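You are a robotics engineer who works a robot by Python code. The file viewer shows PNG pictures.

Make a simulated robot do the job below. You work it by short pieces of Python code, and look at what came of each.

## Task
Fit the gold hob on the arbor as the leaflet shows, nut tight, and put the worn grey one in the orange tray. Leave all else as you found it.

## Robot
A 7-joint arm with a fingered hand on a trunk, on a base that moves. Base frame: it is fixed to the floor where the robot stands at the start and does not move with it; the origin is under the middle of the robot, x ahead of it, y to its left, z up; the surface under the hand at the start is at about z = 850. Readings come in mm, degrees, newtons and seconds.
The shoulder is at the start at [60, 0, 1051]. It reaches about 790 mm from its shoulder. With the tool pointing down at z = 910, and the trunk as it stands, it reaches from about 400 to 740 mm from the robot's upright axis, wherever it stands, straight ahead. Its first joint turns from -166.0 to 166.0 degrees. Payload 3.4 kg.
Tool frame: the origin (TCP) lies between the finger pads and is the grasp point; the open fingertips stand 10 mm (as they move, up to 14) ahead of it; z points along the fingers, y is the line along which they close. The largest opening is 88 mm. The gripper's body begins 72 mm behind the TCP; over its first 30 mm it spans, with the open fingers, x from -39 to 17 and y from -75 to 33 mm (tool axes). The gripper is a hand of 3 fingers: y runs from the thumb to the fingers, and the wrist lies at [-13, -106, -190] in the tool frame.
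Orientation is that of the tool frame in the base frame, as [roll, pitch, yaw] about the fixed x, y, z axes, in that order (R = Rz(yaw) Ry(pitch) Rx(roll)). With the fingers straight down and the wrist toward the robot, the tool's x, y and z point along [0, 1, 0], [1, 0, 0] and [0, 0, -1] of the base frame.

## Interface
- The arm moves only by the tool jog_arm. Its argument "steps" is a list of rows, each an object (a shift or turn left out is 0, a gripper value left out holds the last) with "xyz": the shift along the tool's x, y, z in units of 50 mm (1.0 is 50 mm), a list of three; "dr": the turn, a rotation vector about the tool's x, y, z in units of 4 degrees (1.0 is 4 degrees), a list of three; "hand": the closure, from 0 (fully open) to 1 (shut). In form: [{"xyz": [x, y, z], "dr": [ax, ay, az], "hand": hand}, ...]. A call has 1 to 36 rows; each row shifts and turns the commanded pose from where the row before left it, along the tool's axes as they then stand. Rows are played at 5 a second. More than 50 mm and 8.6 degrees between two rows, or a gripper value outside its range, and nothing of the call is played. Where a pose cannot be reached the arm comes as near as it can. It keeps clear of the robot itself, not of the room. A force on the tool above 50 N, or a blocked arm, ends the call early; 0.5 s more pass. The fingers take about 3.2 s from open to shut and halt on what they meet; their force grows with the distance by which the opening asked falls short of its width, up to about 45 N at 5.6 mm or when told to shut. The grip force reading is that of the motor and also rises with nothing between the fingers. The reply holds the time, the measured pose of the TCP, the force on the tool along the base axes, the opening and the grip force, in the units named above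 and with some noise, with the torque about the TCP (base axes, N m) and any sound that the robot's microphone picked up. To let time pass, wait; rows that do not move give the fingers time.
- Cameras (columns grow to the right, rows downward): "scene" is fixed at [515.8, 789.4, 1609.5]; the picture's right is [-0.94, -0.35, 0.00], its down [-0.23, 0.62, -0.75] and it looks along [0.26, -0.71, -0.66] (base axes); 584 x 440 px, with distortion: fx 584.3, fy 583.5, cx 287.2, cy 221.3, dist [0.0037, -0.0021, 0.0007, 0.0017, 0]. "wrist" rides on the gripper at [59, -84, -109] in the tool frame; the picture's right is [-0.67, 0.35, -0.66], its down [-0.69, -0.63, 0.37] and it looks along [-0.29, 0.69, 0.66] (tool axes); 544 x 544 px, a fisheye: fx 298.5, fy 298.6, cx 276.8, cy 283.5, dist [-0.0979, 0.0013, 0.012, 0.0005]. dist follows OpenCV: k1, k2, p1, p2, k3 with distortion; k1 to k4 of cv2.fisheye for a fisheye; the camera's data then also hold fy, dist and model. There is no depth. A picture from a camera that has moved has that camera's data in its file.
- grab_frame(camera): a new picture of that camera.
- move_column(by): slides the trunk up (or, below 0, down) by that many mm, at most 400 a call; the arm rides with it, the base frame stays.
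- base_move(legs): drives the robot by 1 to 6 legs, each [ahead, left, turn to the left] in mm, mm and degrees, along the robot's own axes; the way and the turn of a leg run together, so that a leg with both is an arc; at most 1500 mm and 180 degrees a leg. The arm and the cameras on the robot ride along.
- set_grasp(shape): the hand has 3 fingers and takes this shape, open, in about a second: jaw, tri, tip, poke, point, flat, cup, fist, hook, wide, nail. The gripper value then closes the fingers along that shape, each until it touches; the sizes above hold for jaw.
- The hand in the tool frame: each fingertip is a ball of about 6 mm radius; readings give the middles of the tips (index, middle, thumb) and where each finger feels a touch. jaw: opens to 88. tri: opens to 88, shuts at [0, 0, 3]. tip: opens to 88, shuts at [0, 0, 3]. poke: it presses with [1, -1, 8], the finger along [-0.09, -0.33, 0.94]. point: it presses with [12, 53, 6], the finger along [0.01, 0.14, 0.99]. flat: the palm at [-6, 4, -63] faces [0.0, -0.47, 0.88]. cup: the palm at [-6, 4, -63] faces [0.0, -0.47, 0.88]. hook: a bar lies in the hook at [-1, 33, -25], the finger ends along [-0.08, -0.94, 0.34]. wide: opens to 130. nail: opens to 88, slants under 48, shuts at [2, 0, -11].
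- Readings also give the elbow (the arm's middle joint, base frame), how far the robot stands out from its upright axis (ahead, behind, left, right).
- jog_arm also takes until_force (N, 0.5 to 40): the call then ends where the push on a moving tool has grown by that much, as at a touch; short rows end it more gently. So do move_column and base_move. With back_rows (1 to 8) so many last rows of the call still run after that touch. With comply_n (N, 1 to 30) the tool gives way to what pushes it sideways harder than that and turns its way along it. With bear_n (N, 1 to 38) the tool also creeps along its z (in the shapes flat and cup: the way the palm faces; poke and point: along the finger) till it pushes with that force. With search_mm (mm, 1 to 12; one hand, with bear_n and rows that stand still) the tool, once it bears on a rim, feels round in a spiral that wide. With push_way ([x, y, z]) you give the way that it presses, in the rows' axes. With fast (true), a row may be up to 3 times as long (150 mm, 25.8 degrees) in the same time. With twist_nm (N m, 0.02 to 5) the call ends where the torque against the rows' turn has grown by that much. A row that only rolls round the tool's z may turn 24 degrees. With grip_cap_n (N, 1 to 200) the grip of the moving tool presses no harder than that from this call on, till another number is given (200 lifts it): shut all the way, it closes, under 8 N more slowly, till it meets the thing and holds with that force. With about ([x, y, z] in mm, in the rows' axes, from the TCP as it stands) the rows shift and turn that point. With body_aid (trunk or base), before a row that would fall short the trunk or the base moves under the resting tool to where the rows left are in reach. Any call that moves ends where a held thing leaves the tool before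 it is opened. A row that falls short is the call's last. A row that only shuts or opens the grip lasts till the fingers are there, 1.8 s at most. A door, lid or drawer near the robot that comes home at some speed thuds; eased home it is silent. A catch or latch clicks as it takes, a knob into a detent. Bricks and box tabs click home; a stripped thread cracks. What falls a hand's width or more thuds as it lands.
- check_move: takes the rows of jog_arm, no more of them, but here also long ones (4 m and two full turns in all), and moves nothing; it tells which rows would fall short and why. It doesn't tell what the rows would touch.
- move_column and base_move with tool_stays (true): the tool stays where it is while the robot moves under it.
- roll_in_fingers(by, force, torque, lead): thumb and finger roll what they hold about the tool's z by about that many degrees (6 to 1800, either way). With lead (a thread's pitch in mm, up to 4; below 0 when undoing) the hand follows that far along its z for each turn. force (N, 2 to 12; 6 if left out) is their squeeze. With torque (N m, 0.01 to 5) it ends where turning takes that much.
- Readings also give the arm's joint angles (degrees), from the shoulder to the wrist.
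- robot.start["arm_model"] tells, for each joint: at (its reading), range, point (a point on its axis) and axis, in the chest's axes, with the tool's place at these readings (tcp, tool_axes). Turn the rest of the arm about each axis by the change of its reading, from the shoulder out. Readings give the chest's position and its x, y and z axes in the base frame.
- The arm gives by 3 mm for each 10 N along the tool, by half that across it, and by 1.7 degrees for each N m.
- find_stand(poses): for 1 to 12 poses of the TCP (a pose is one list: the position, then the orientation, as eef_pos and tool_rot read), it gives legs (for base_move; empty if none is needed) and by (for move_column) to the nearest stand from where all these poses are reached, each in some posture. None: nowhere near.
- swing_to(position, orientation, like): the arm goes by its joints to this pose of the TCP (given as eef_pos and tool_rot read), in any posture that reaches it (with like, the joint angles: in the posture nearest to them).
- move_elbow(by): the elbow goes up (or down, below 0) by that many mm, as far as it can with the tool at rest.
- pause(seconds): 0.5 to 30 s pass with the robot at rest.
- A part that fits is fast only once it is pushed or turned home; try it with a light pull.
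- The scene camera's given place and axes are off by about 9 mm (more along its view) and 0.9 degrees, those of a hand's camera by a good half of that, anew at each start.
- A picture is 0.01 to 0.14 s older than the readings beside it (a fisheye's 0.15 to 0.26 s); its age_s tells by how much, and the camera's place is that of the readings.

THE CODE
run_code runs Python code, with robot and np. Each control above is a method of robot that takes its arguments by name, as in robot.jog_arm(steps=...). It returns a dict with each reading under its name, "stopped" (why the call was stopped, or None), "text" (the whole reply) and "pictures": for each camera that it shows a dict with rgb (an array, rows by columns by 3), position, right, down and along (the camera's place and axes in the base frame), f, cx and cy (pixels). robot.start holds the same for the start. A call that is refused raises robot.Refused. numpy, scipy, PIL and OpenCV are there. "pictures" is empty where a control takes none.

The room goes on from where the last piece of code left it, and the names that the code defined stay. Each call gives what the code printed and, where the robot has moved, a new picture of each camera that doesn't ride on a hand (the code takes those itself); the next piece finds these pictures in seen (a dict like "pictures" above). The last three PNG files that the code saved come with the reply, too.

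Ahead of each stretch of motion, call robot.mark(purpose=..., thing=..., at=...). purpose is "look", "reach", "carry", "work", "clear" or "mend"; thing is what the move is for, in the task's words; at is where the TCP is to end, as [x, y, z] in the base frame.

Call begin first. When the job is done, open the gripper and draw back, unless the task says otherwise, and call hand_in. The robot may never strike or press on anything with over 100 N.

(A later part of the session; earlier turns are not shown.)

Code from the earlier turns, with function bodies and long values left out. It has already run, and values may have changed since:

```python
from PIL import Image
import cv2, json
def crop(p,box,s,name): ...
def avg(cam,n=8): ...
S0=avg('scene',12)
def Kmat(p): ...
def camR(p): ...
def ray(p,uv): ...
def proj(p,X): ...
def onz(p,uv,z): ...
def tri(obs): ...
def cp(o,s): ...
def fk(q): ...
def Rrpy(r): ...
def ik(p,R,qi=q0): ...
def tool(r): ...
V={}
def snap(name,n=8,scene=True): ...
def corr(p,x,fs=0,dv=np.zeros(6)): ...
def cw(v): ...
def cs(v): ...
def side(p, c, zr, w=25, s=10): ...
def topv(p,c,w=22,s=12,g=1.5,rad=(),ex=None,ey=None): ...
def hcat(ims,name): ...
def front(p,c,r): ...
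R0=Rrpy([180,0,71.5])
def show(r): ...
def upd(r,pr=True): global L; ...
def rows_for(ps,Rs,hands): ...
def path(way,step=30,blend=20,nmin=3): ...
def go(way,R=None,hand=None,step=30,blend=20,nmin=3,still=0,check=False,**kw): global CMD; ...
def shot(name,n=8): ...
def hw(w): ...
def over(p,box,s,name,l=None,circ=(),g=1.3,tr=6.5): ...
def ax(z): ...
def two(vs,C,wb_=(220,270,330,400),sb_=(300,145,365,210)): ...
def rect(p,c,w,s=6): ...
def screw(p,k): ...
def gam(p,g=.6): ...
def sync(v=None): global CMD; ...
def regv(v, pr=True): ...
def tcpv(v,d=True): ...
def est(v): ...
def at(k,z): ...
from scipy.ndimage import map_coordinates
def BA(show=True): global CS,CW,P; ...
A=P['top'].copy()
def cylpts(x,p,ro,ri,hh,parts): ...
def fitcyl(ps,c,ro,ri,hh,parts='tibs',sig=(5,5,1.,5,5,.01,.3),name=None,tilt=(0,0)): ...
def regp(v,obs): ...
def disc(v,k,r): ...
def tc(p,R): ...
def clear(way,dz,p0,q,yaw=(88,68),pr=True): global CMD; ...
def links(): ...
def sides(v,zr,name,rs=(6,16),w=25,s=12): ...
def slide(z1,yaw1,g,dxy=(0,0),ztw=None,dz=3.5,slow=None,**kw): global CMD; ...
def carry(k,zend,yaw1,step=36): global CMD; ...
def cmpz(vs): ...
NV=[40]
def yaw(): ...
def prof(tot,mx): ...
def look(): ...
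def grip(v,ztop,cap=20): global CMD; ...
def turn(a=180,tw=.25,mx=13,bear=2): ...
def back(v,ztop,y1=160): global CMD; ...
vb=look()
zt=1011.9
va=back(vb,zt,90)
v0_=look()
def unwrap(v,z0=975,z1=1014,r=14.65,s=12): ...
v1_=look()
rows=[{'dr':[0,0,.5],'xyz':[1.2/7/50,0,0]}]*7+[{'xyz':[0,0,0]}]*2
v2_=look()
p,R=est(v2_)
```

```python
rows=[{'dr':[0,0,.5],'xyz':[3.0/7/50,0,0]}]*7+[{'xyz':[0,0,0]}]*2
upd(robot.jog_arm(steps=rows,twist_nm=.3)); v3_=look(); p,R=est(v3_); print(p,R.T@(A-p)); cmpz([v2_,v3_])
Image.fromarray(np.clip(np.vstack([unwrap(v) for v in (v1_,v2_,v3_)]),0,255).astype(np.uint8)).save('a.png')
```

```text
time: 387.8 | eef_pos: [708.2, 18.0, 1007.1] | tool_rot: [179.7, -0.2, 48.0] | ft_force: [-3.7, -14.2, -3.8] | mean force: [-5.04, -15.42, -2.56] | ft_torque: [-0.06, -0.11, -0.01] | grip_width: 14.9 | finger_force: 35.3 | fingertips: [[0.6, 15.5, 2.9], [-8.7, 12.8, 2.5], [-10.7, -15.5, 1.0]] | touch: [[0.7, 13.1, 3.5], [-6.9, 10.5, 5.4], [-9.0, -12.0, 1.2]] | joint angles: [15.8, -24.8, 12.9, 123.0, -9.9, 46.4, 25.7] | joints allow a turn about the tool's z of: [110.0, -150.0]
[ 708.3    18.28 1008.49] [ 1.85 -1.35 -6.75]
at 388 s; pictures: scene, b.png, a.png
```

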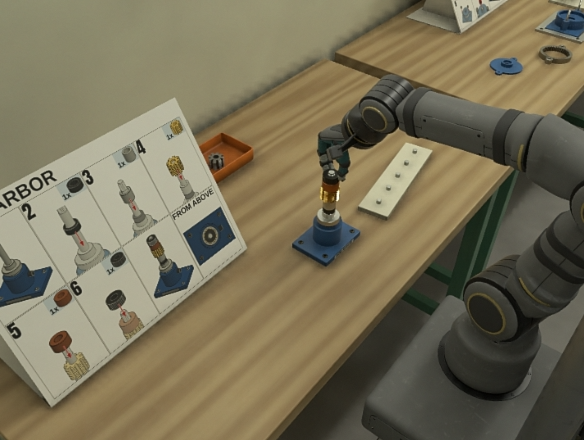

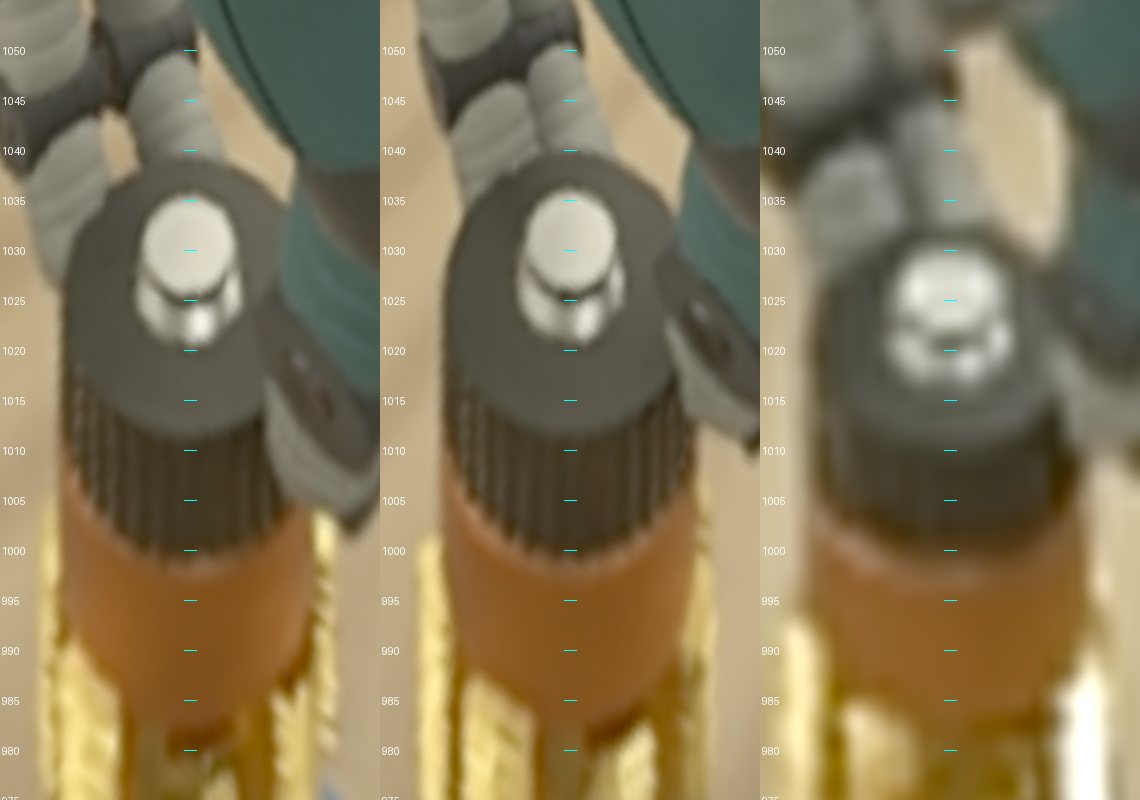

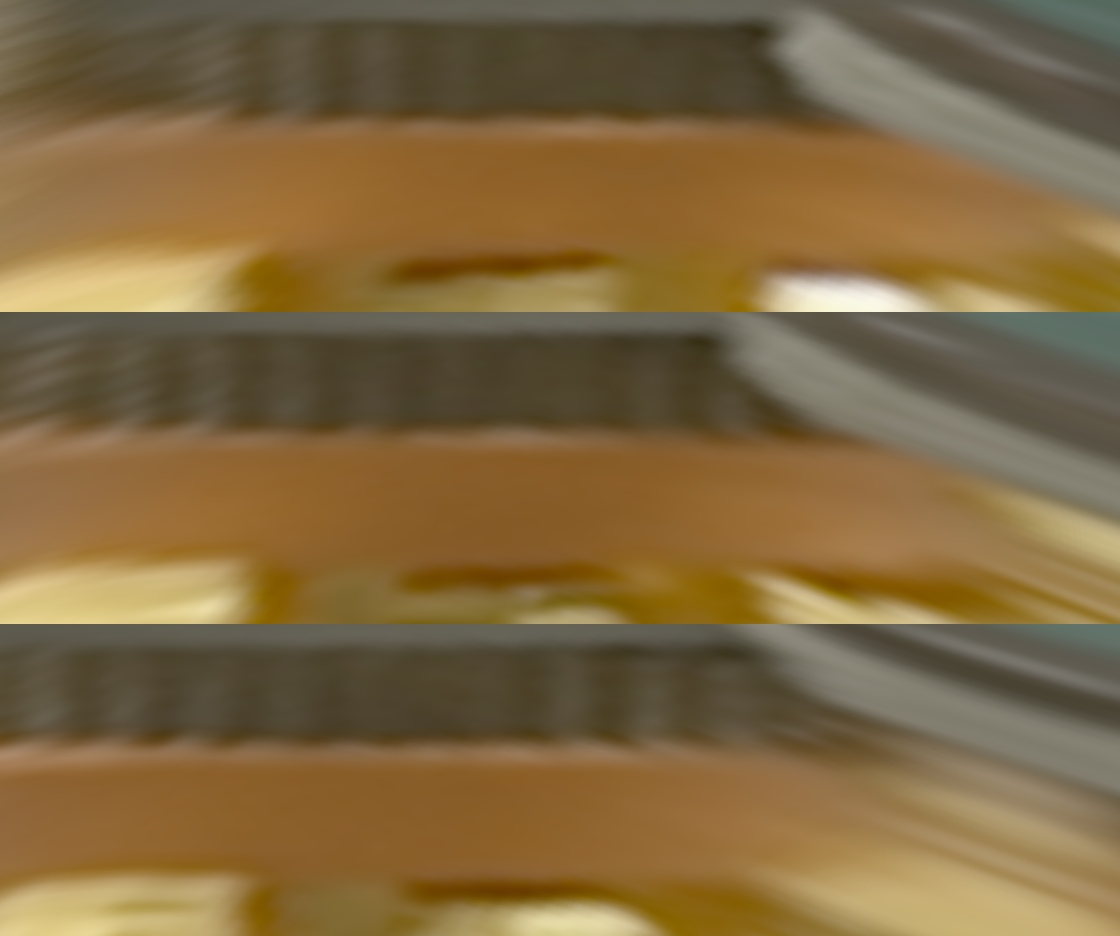

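```python
def nutz(v,z0):
    p=cw(v); t=fitcyl([p],A,4.9,4.9,1,parts='t',sig=(5,5,.01,.01,.01,.3,.01))
    n=fitcyl([p],[t[0],t[1],z0],14.65,6,12,parts='t',sig=(.01,.01,3,.01,.01,.01,.01))
    b=fitcyl([p],[t[0],t[1],z0],14.65,6,12,parts='b',sig=(.01,.01,3,.01,.01,.01,.01))
    return np.round([t[0],t[1],t[5],n[2],b[2]],2)
for v in ('v3','v4'): print('start',v,nutz(v,1011.3))
print('v5',nutz('v5',1013))
for i in range(NV[0]-11,NV[0]): v='v%d'%i; print(v,V[v]['last']['tool_rot'][2],nutz(v,1011.3))
def sd2(v):
    p=cw(v); t=fitcyl([p],A,4.9,4.9,1,parts='t',sig=(5,5,.01,.01,.01,.3,.01)); return side(gam(p),t[:2],(960,1032),w=18,s=14)
hcat([sd2(v) for v in ('v4',v1_,v2_)],'a.png')
```

```text
start v3 [ 708.67   20.35    5.   1011.19 1011.24]
start v4 [ 707.83   21.02    5.52 1012.14 1012.32]
v5 [ 708.57   20.58    5.06 1013.15 1011.39]
v51 -20.0 [ 708.86   20.65    5.01 1012.8  1011.15]
v52 160.1 [ 708.66   20.09    5.07 1012.86 1011.56]
v53 -20.1 [ 708.33   20.43    5.   1011.88 1011.4 ]
v54 135.1 [ 708.47   20.51    5.06 1012.06 1011.73]
v55 -14.7 [ 708.69   20.95    5.06 1011.03 1011.13]
v56 -34.5 [ 708.5    21.03    5.06 1011.12 1010.97]
v57 90.0 [ 708.59   20.65    5.03 1011.43 1011.37]
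v58 89.9 [ 708.69   20.95    5.09 1011.14 1011.05]
v59 76.6 [ 708.74   20.51    5.14 1011.22 1011.01]
v60 62.5 [ 708.71   20.54    5.16 1011.28 1011.07]
v61 48.0 [ 708.54   20.24    5.08 1011.32 1010.81]
at 388 s; pictures: a.png
```

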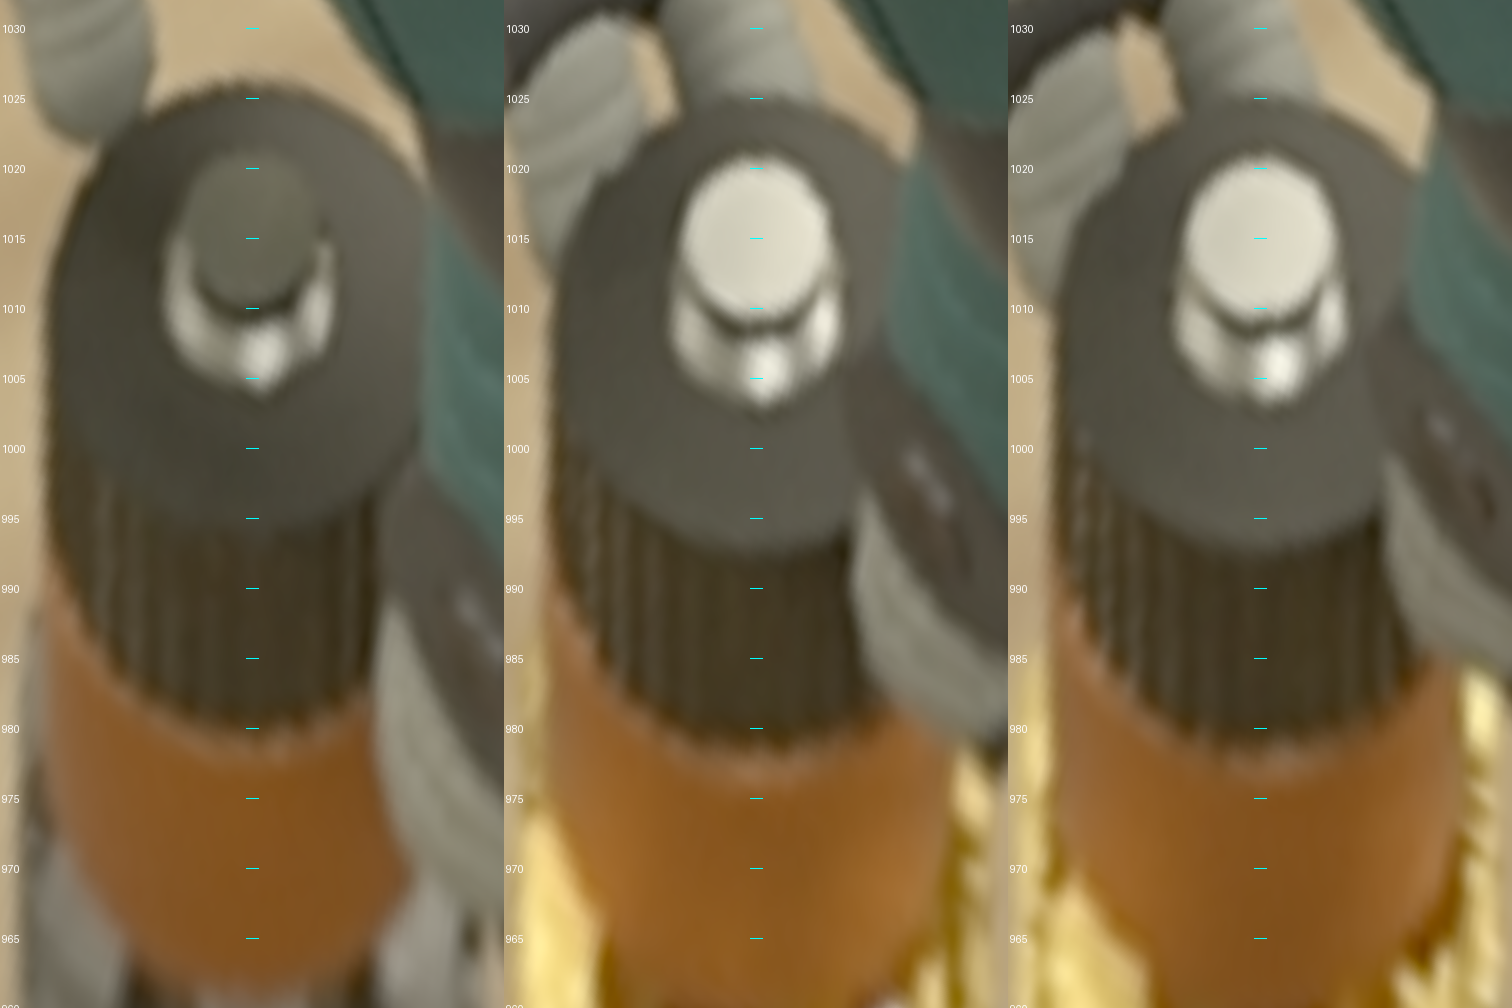

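```python
def phase(v,z0=1011.2):
    p=cw(v); n=fitcyl([p],ax(z0),14.65,6,12,parts='tb',sig=(3,3,.01,.01,.01,.01,.01)); d=p['position'][:2]-n[:2]; a0=np.arctan2(d[1],d[0]); out=[]
    an=a0+np.radians(np.arange(-50,15,.25))
    for zs in (np.arange(-12.5,-11.4,.25),np.arange(-10,-2,.5)):
        I=np.mean([map_coordinates(p['rgb'][...,0],proj(p,np.c_[n[0]+14.65*np.cos(an),n[1]+14.65*np.sin(an),0*an+z0+z])[:,::-1].T,order=3) for z in zs],0)
        I-=np.polyval(np.polyfit(an-a0,I,3),an-a0); c=(I*np.hanning(len(I))*np.exp(36j*an)).mean(); out+=[np.degrees(np.angle(c))/36%10,abs(c)]
    return np.array(out)
for v in ['v3','v4','v55','v56','v57','v58','v59','v60','v61']: print(v,V[v]['last']['ft_torque'][2],phase(v))
```

```text
v3 -0.02 [6.39 1.16 8.8  0.48]
v4 0.02 [6.72 0.57 8.42 0.51]
v55 0.24 [0.52 1.66 2.79 0.49]
v56 -0.12 [5.52 1.04 8.43 0.4 ]
v57 -0.01 [5.89 0.83 8.01 0.58]
v58 -0.01 [6.17 0.85 7.9  0.59]
v59 0.1 [4.42 0.79 6.94 0.51]
v60 0.23 [4.57 1.02 6.43 0.6 ]
v61 -0.01 [4.05 1.68 6.42 0.63]
at 388 s; pictures: none, as the robot has not moved
```

```python
G=np.array([-0.8,-0.3,0]); zt=1011.9
rows=[{'hand':hw(42)}]+[{'dr':[0,0,float(a/4)],'xyz':[-2/7/50,0,0]} for a in prof(-40,8)]
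upd(robot.jog_arm(steps=rows)); va=look(); print(phase(va))
grip(va,zt,19); v0_=look(); p,R=est(v0_); print(R.T@(A-p),phase(v0_))
rows=[{'dr':[0,0,.5]}]*12+[{'xyz':[0,0,0]}]*2
upd(robot.jog_arm(steps=rows,twist_nm=.38)); v1_=look(); p,R=est(v1_); print(R.T@(A-p),phase(v1_)); cmpz([v0_,v1_])
```

```text
time: 393.2 | eef_pos: [709.7, 23.3, 1010.8] | tool_rot: [179.8, 0.3, 88.1] | ft_force: [0.0, 0.3, -0.3] | ft_torque: [0.0, 0.0, -0.01] | grip_width: 42.0 | finger_force: 0.1 | fingertips: [[7.0, 27.0, 4.2], [-7.9, 26.5, 2.8], [0.0, -28.8, 1.9]] | joint angles: [-6.3, -22.0, -16.6, 120.3, 13.3, 48.0, -33.6] | joints allow a turn about the tool's z of: [150.0, -110.0]
[3.05 0.95 6.47 0.56]
off [0.6  0.83 1.06]
time: 394.8 | eef_pos: [708.2, 20.9, 1008.3] | tool_rot: [-179.9, -0.1, 88.1] | ft_force: [0.0, 1.5, -0.2] | ft_torque: [0.0, -0.01, -0.04] | grip_width: 23.0 | finger_force: 14.1 | fingertips: [[7.1, 15.4, 3.4], [-8.2, 17.1, 2.7], [-0.8, -19.5, 2.6]] | touch: [[6.1, 11.9, 3.2], [-6.2, 12.8, 3.2], [-0.4, -15.2, 2.4]] | joint angles: [-6.4, -21.8, -17.0, 120.3, 13.7, 48.2, -34.0] | joints allow a turn about the tool's z of: [150.0, -110.0]
[-0.62 -0.42 -7.34] [5.18 0.58 6.57 0.71]
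time: 398.9 | eef_pos: [714.0, 24.8, 1007.8] | tool_rot: [-179.9, -0.3, 64.4] | ft_force: [11.7, 7.7, 0.0] | mean force: [11.81, 7.38, 0.22] | ft_torque: [0.02, 0.0, 0.03] | grip_width: 16.1 | finger_force: 19.0 | fingertips: [[6.8, 9.9, 2.6], [-7.0, 14.3, 2.5], [12.8, -2.3, -2.6]] | touch: [[4.6, 7.6, 1.2], [-7.0, 10.7, 3.2], [9.0, -4.0, 0.7]] | joint angles: [6.4, -24.0, 0.8, 123.0, -0.4, 44.2, 2.0] | joints allow a turn about the tool's z of: [130.0, -130.0]
[-5.84 -3.15 -7.75] [2.49 1.03 5.09 0.36]
at 399 s; pictures: scene, b.png
```

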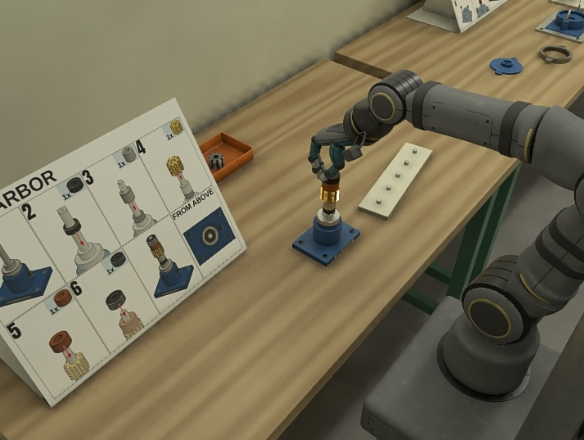

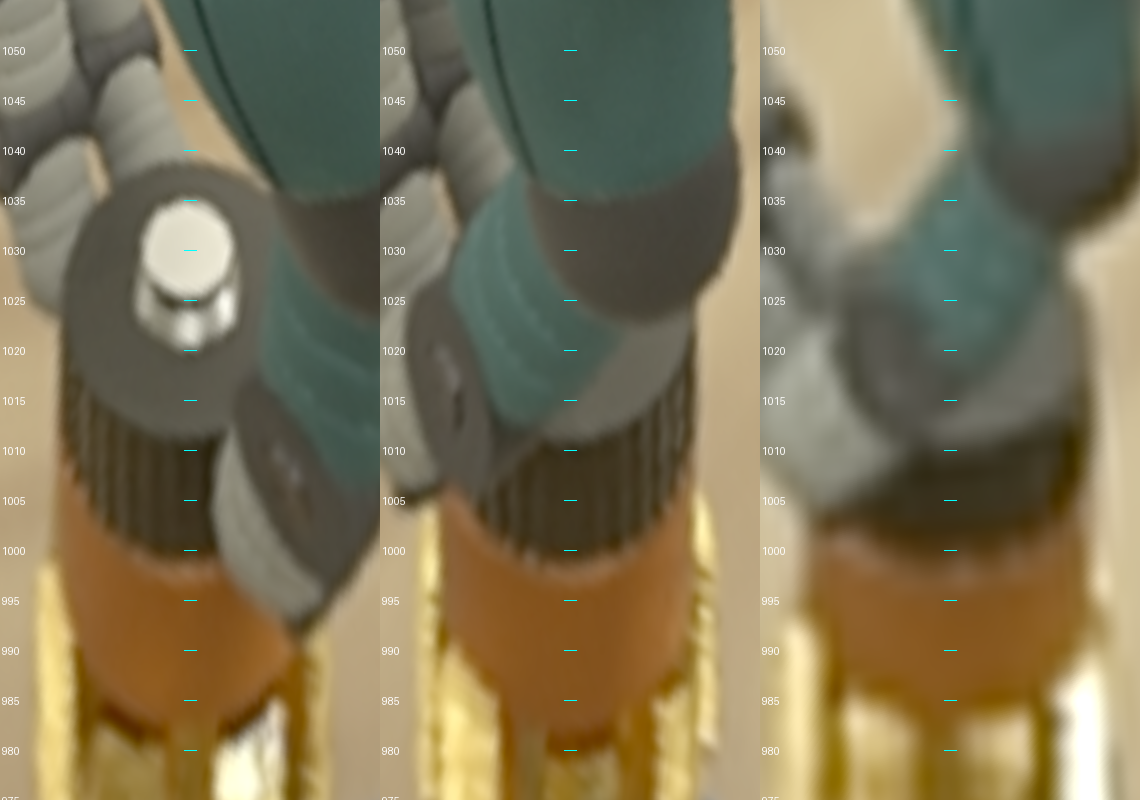

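```python
robot.mark(purpose='clear',thing='nut on the arbor',at=[690,-20,1130])
upd(robot.jog_arm(steps=[{'hand':hw(55)}])); va=look(); p,R=est(va); print(R.T@(A-p),phase(va),nutz(va,1011.2)); cmpz([v0_,va])
```

```text
time: 400.9 | eef_pos: [712.0, 22.4, 1007.6] | tool_rot: [-180.0, -0.3, 64.3] | ft_force: [0.6, 1.3, 0.1] | mean force: [4.89, 1.78, 0.48] | ft_torque: [-0.01, -0.02, 0.02] | grip_width: 56.6 | finger_force: 0.1 | fingertips: [[6.6, 32.9, 3.7], [-8.4, 34.4, 3.0], [0.7, -34.7, 2.8]] | joint angles: [6.4, -24.0, 1.0, 123.0, -0.6, 44.2, 2.2] | joints allow a turn about the tool's z of: [120.0, -130.0]
[-3.78 -1.8  -7.35] [5.04 0.57 6.42 0.42] [ 708.66   20.57    5.08 1011.43 1011.21]
at 401 s; pictures: scene, b.png
```

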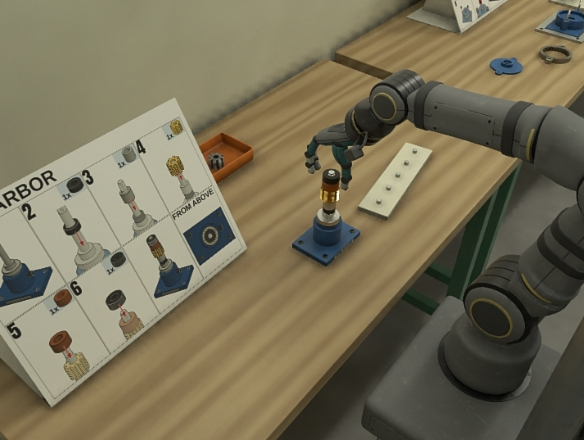

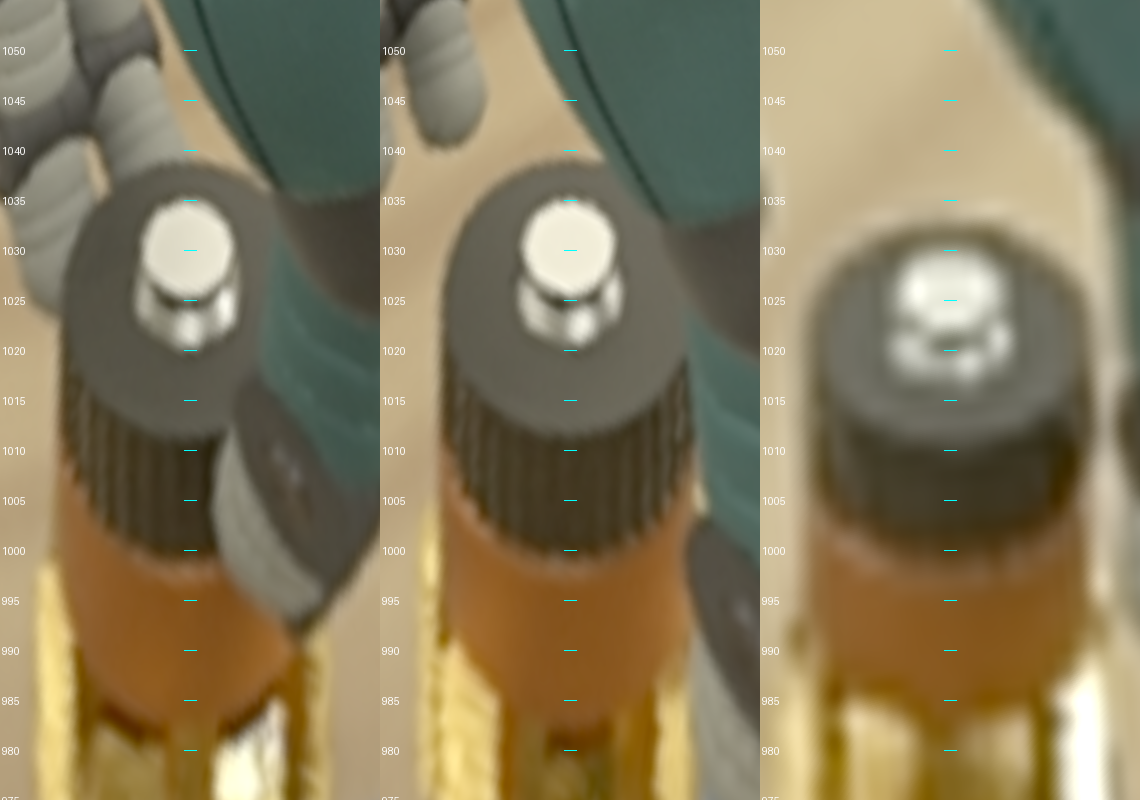

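```python
CMD=list(est(va)); t=CMD[0].copy()
go([[t[0],t[1],1075],[690,-20,1130]],R=R0,hand=0,step=30,blend=35,still=2)
ve=look(); SE=corr(avg('scene',24),CS[:6],CS[6]); SS=corr(S0,CS[:6],CS[6])
def edge(p):
    d=A[:2]-p['position'][:2]; a0=np.arctan2(d[1],d[0]); an=a0+np.radians(np.r_[np.arange(-55,-20,1.),np.arange(20,55,1.)]); zs=np.arange(1007,1018,.1)
    I=np.array([map_coordinates(p['rgb'][...,0],proj(p,np.c_[A[0]+14.65*np.cos(an),A[1]+14.65*np.sin(an),0*an+z])[:,::-1].T,order=3).mean() for z in zs])
    g=np.clip(np.gradient(I),0,None)**3; return round((g*zs).sum()/g.sum(),3)
print('start',[edge(p) for p in (SS,cs('v1'),cs('v2'),cs('v3'))],'one turn up',edge(cs('v5')),'now',edge(SE),edge(cs(ve)))
def cr(p,b,s): return Image.fromarray(p['rgb'].astype(np.uint8)).crop(b).resize(((b[2]-b[0])*s,(b[3]-b[1])*s),Image.BICUBIC)
hcat([cr(p,(300,160,362,250),11) for p in (SS,SE)],'a.png'); crop(V[ve]['w'],(0,0,544,544),2,'b.png'); crop(SE,(170,110,450,280),5,'c.png')
```

```text
time: 402.9 | eef_pos: [686.0, -21.1, 1131.3] | tool_rot: [-179.9, -0.1, 71.4] | ft_force: [-0.1, -0.4, 0.1] | mean force: [0.26, -0.3, 0.49] | ft_torque: [0.0, 0.01, -0.02] | grip_width: 82.9 | finger_force: 0.1 | fingertips: [[8.3, 49.4, 2.9], [-7.2, 49.5, 3.2], [0.2, -49.7, 1.1]] | joint angles: [3.7, -19.5, -11.5, 96.1, 6.1, 67.4, -16.2] | joints allow a turn about the tool's z of: [100.0, -80.0]
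start [np.float64(1011.008), np.float64(1011.004), np.float64(1010.991), np.float64(1011.004)] one turn up 1012.697 now 1010.974 1010.979
at 403 s; pictures: scene, a.png, b.png, c.png
```

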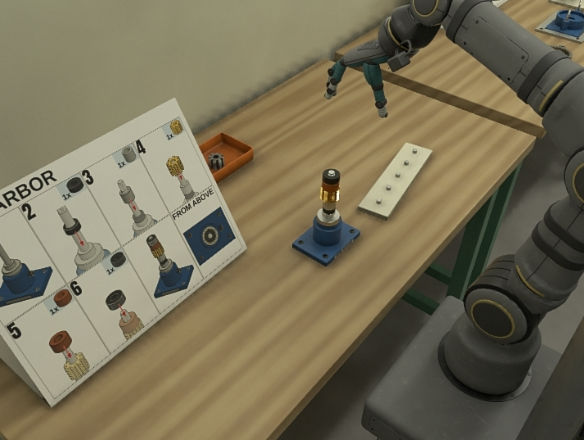

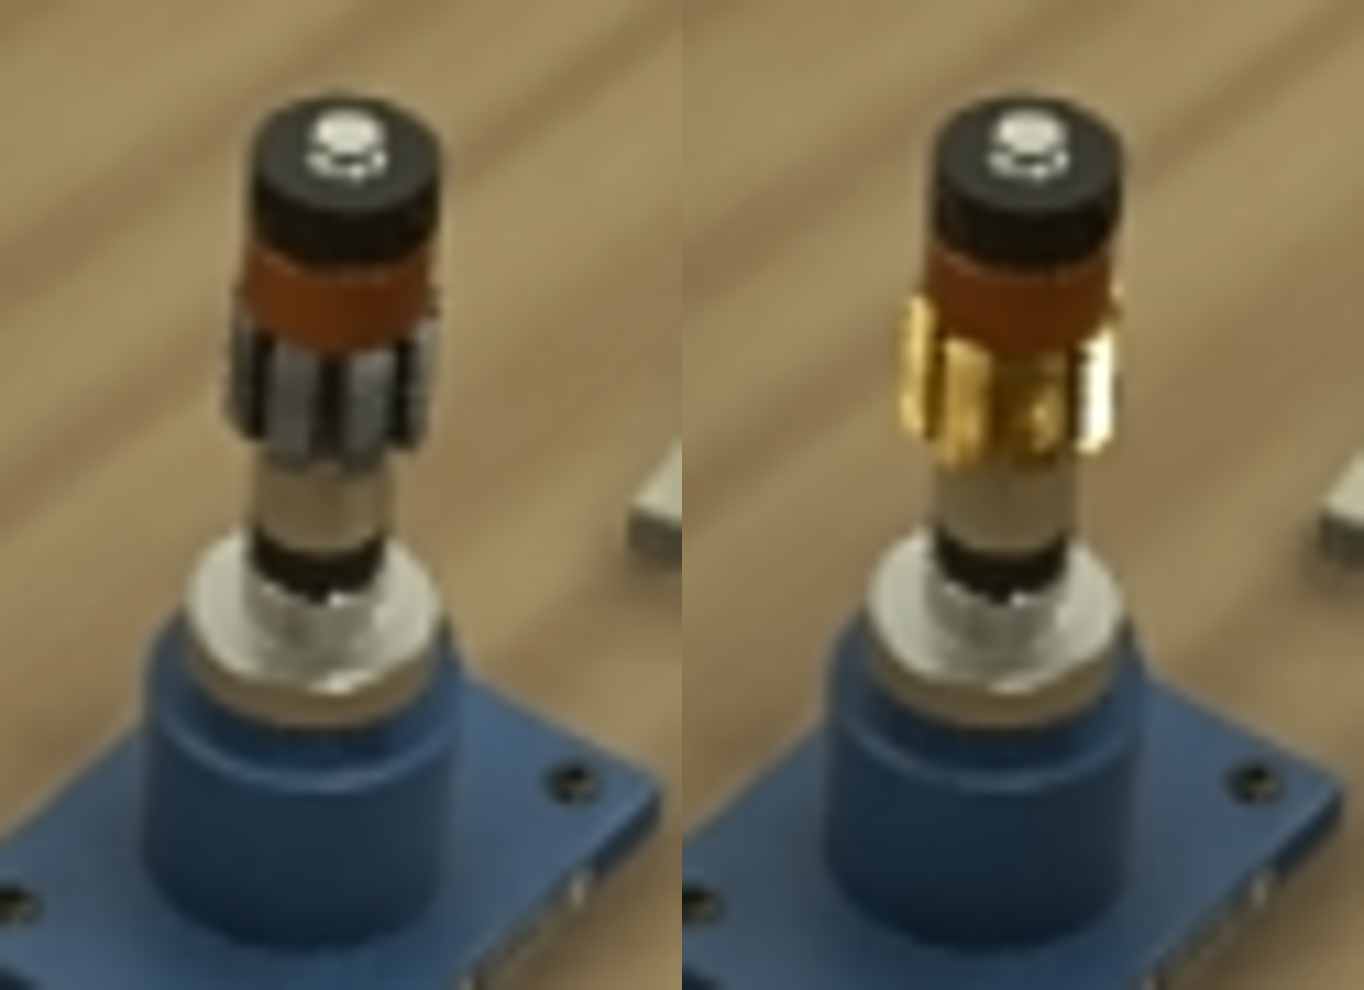

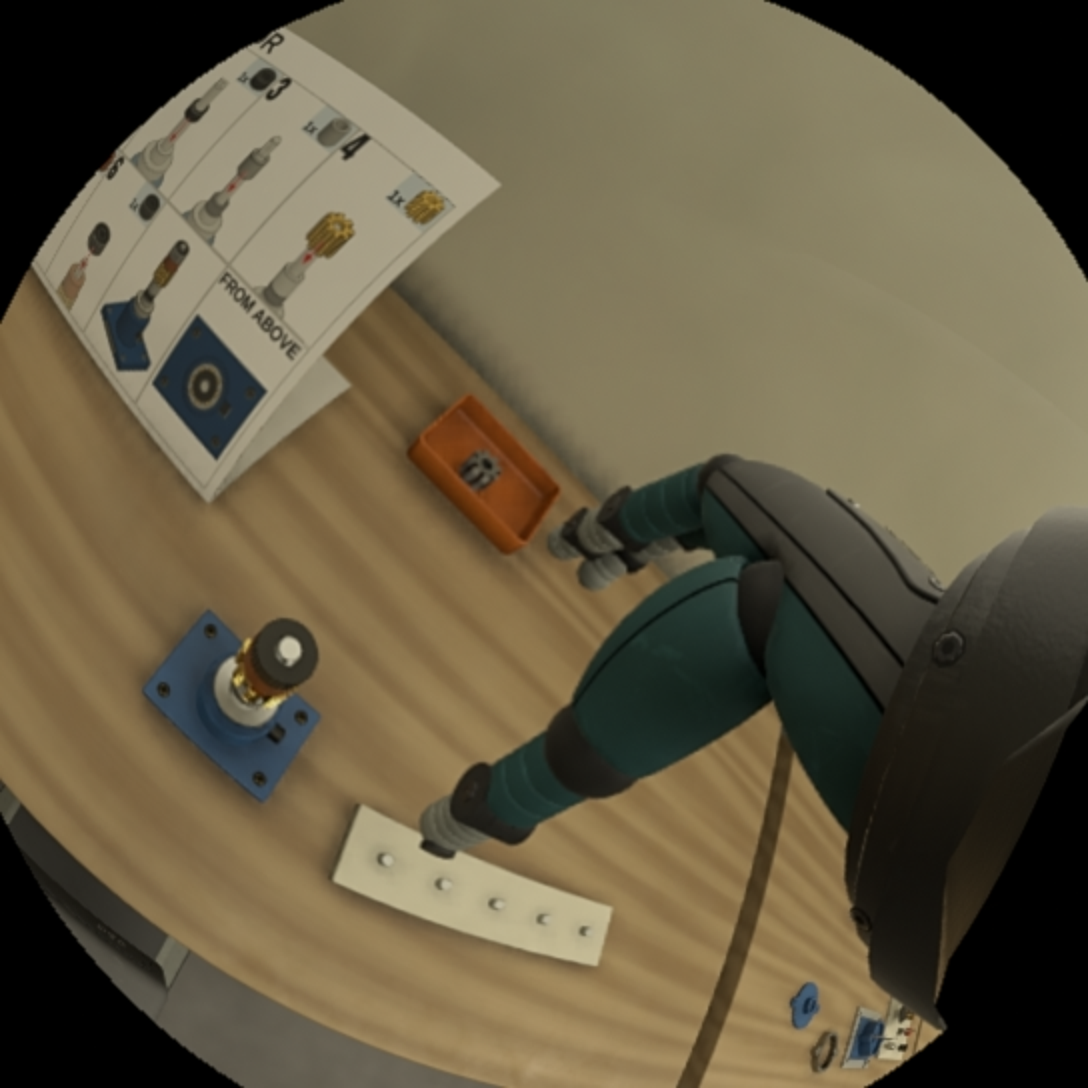

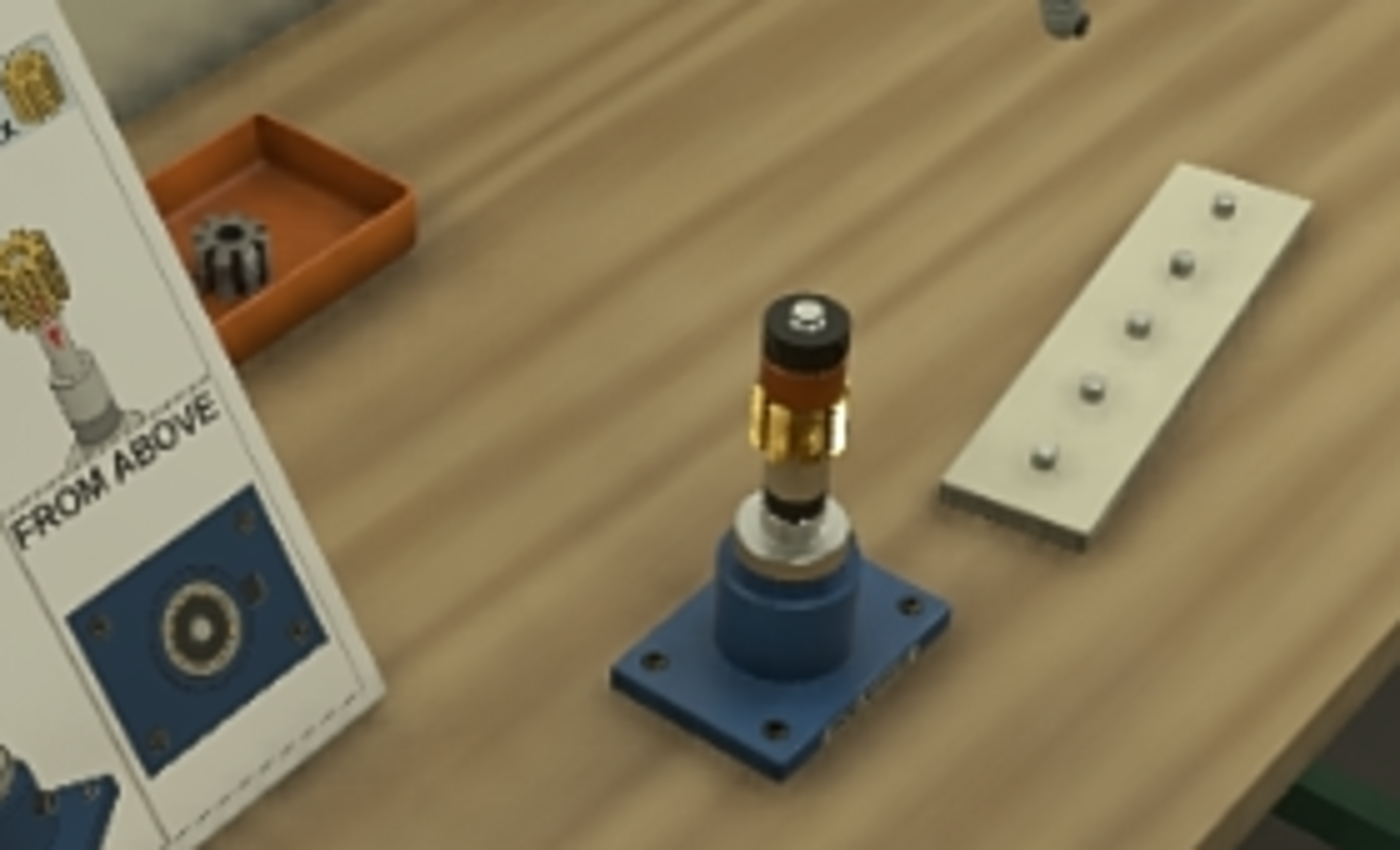

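Request:
hand_in()

```text
Handed in.
```

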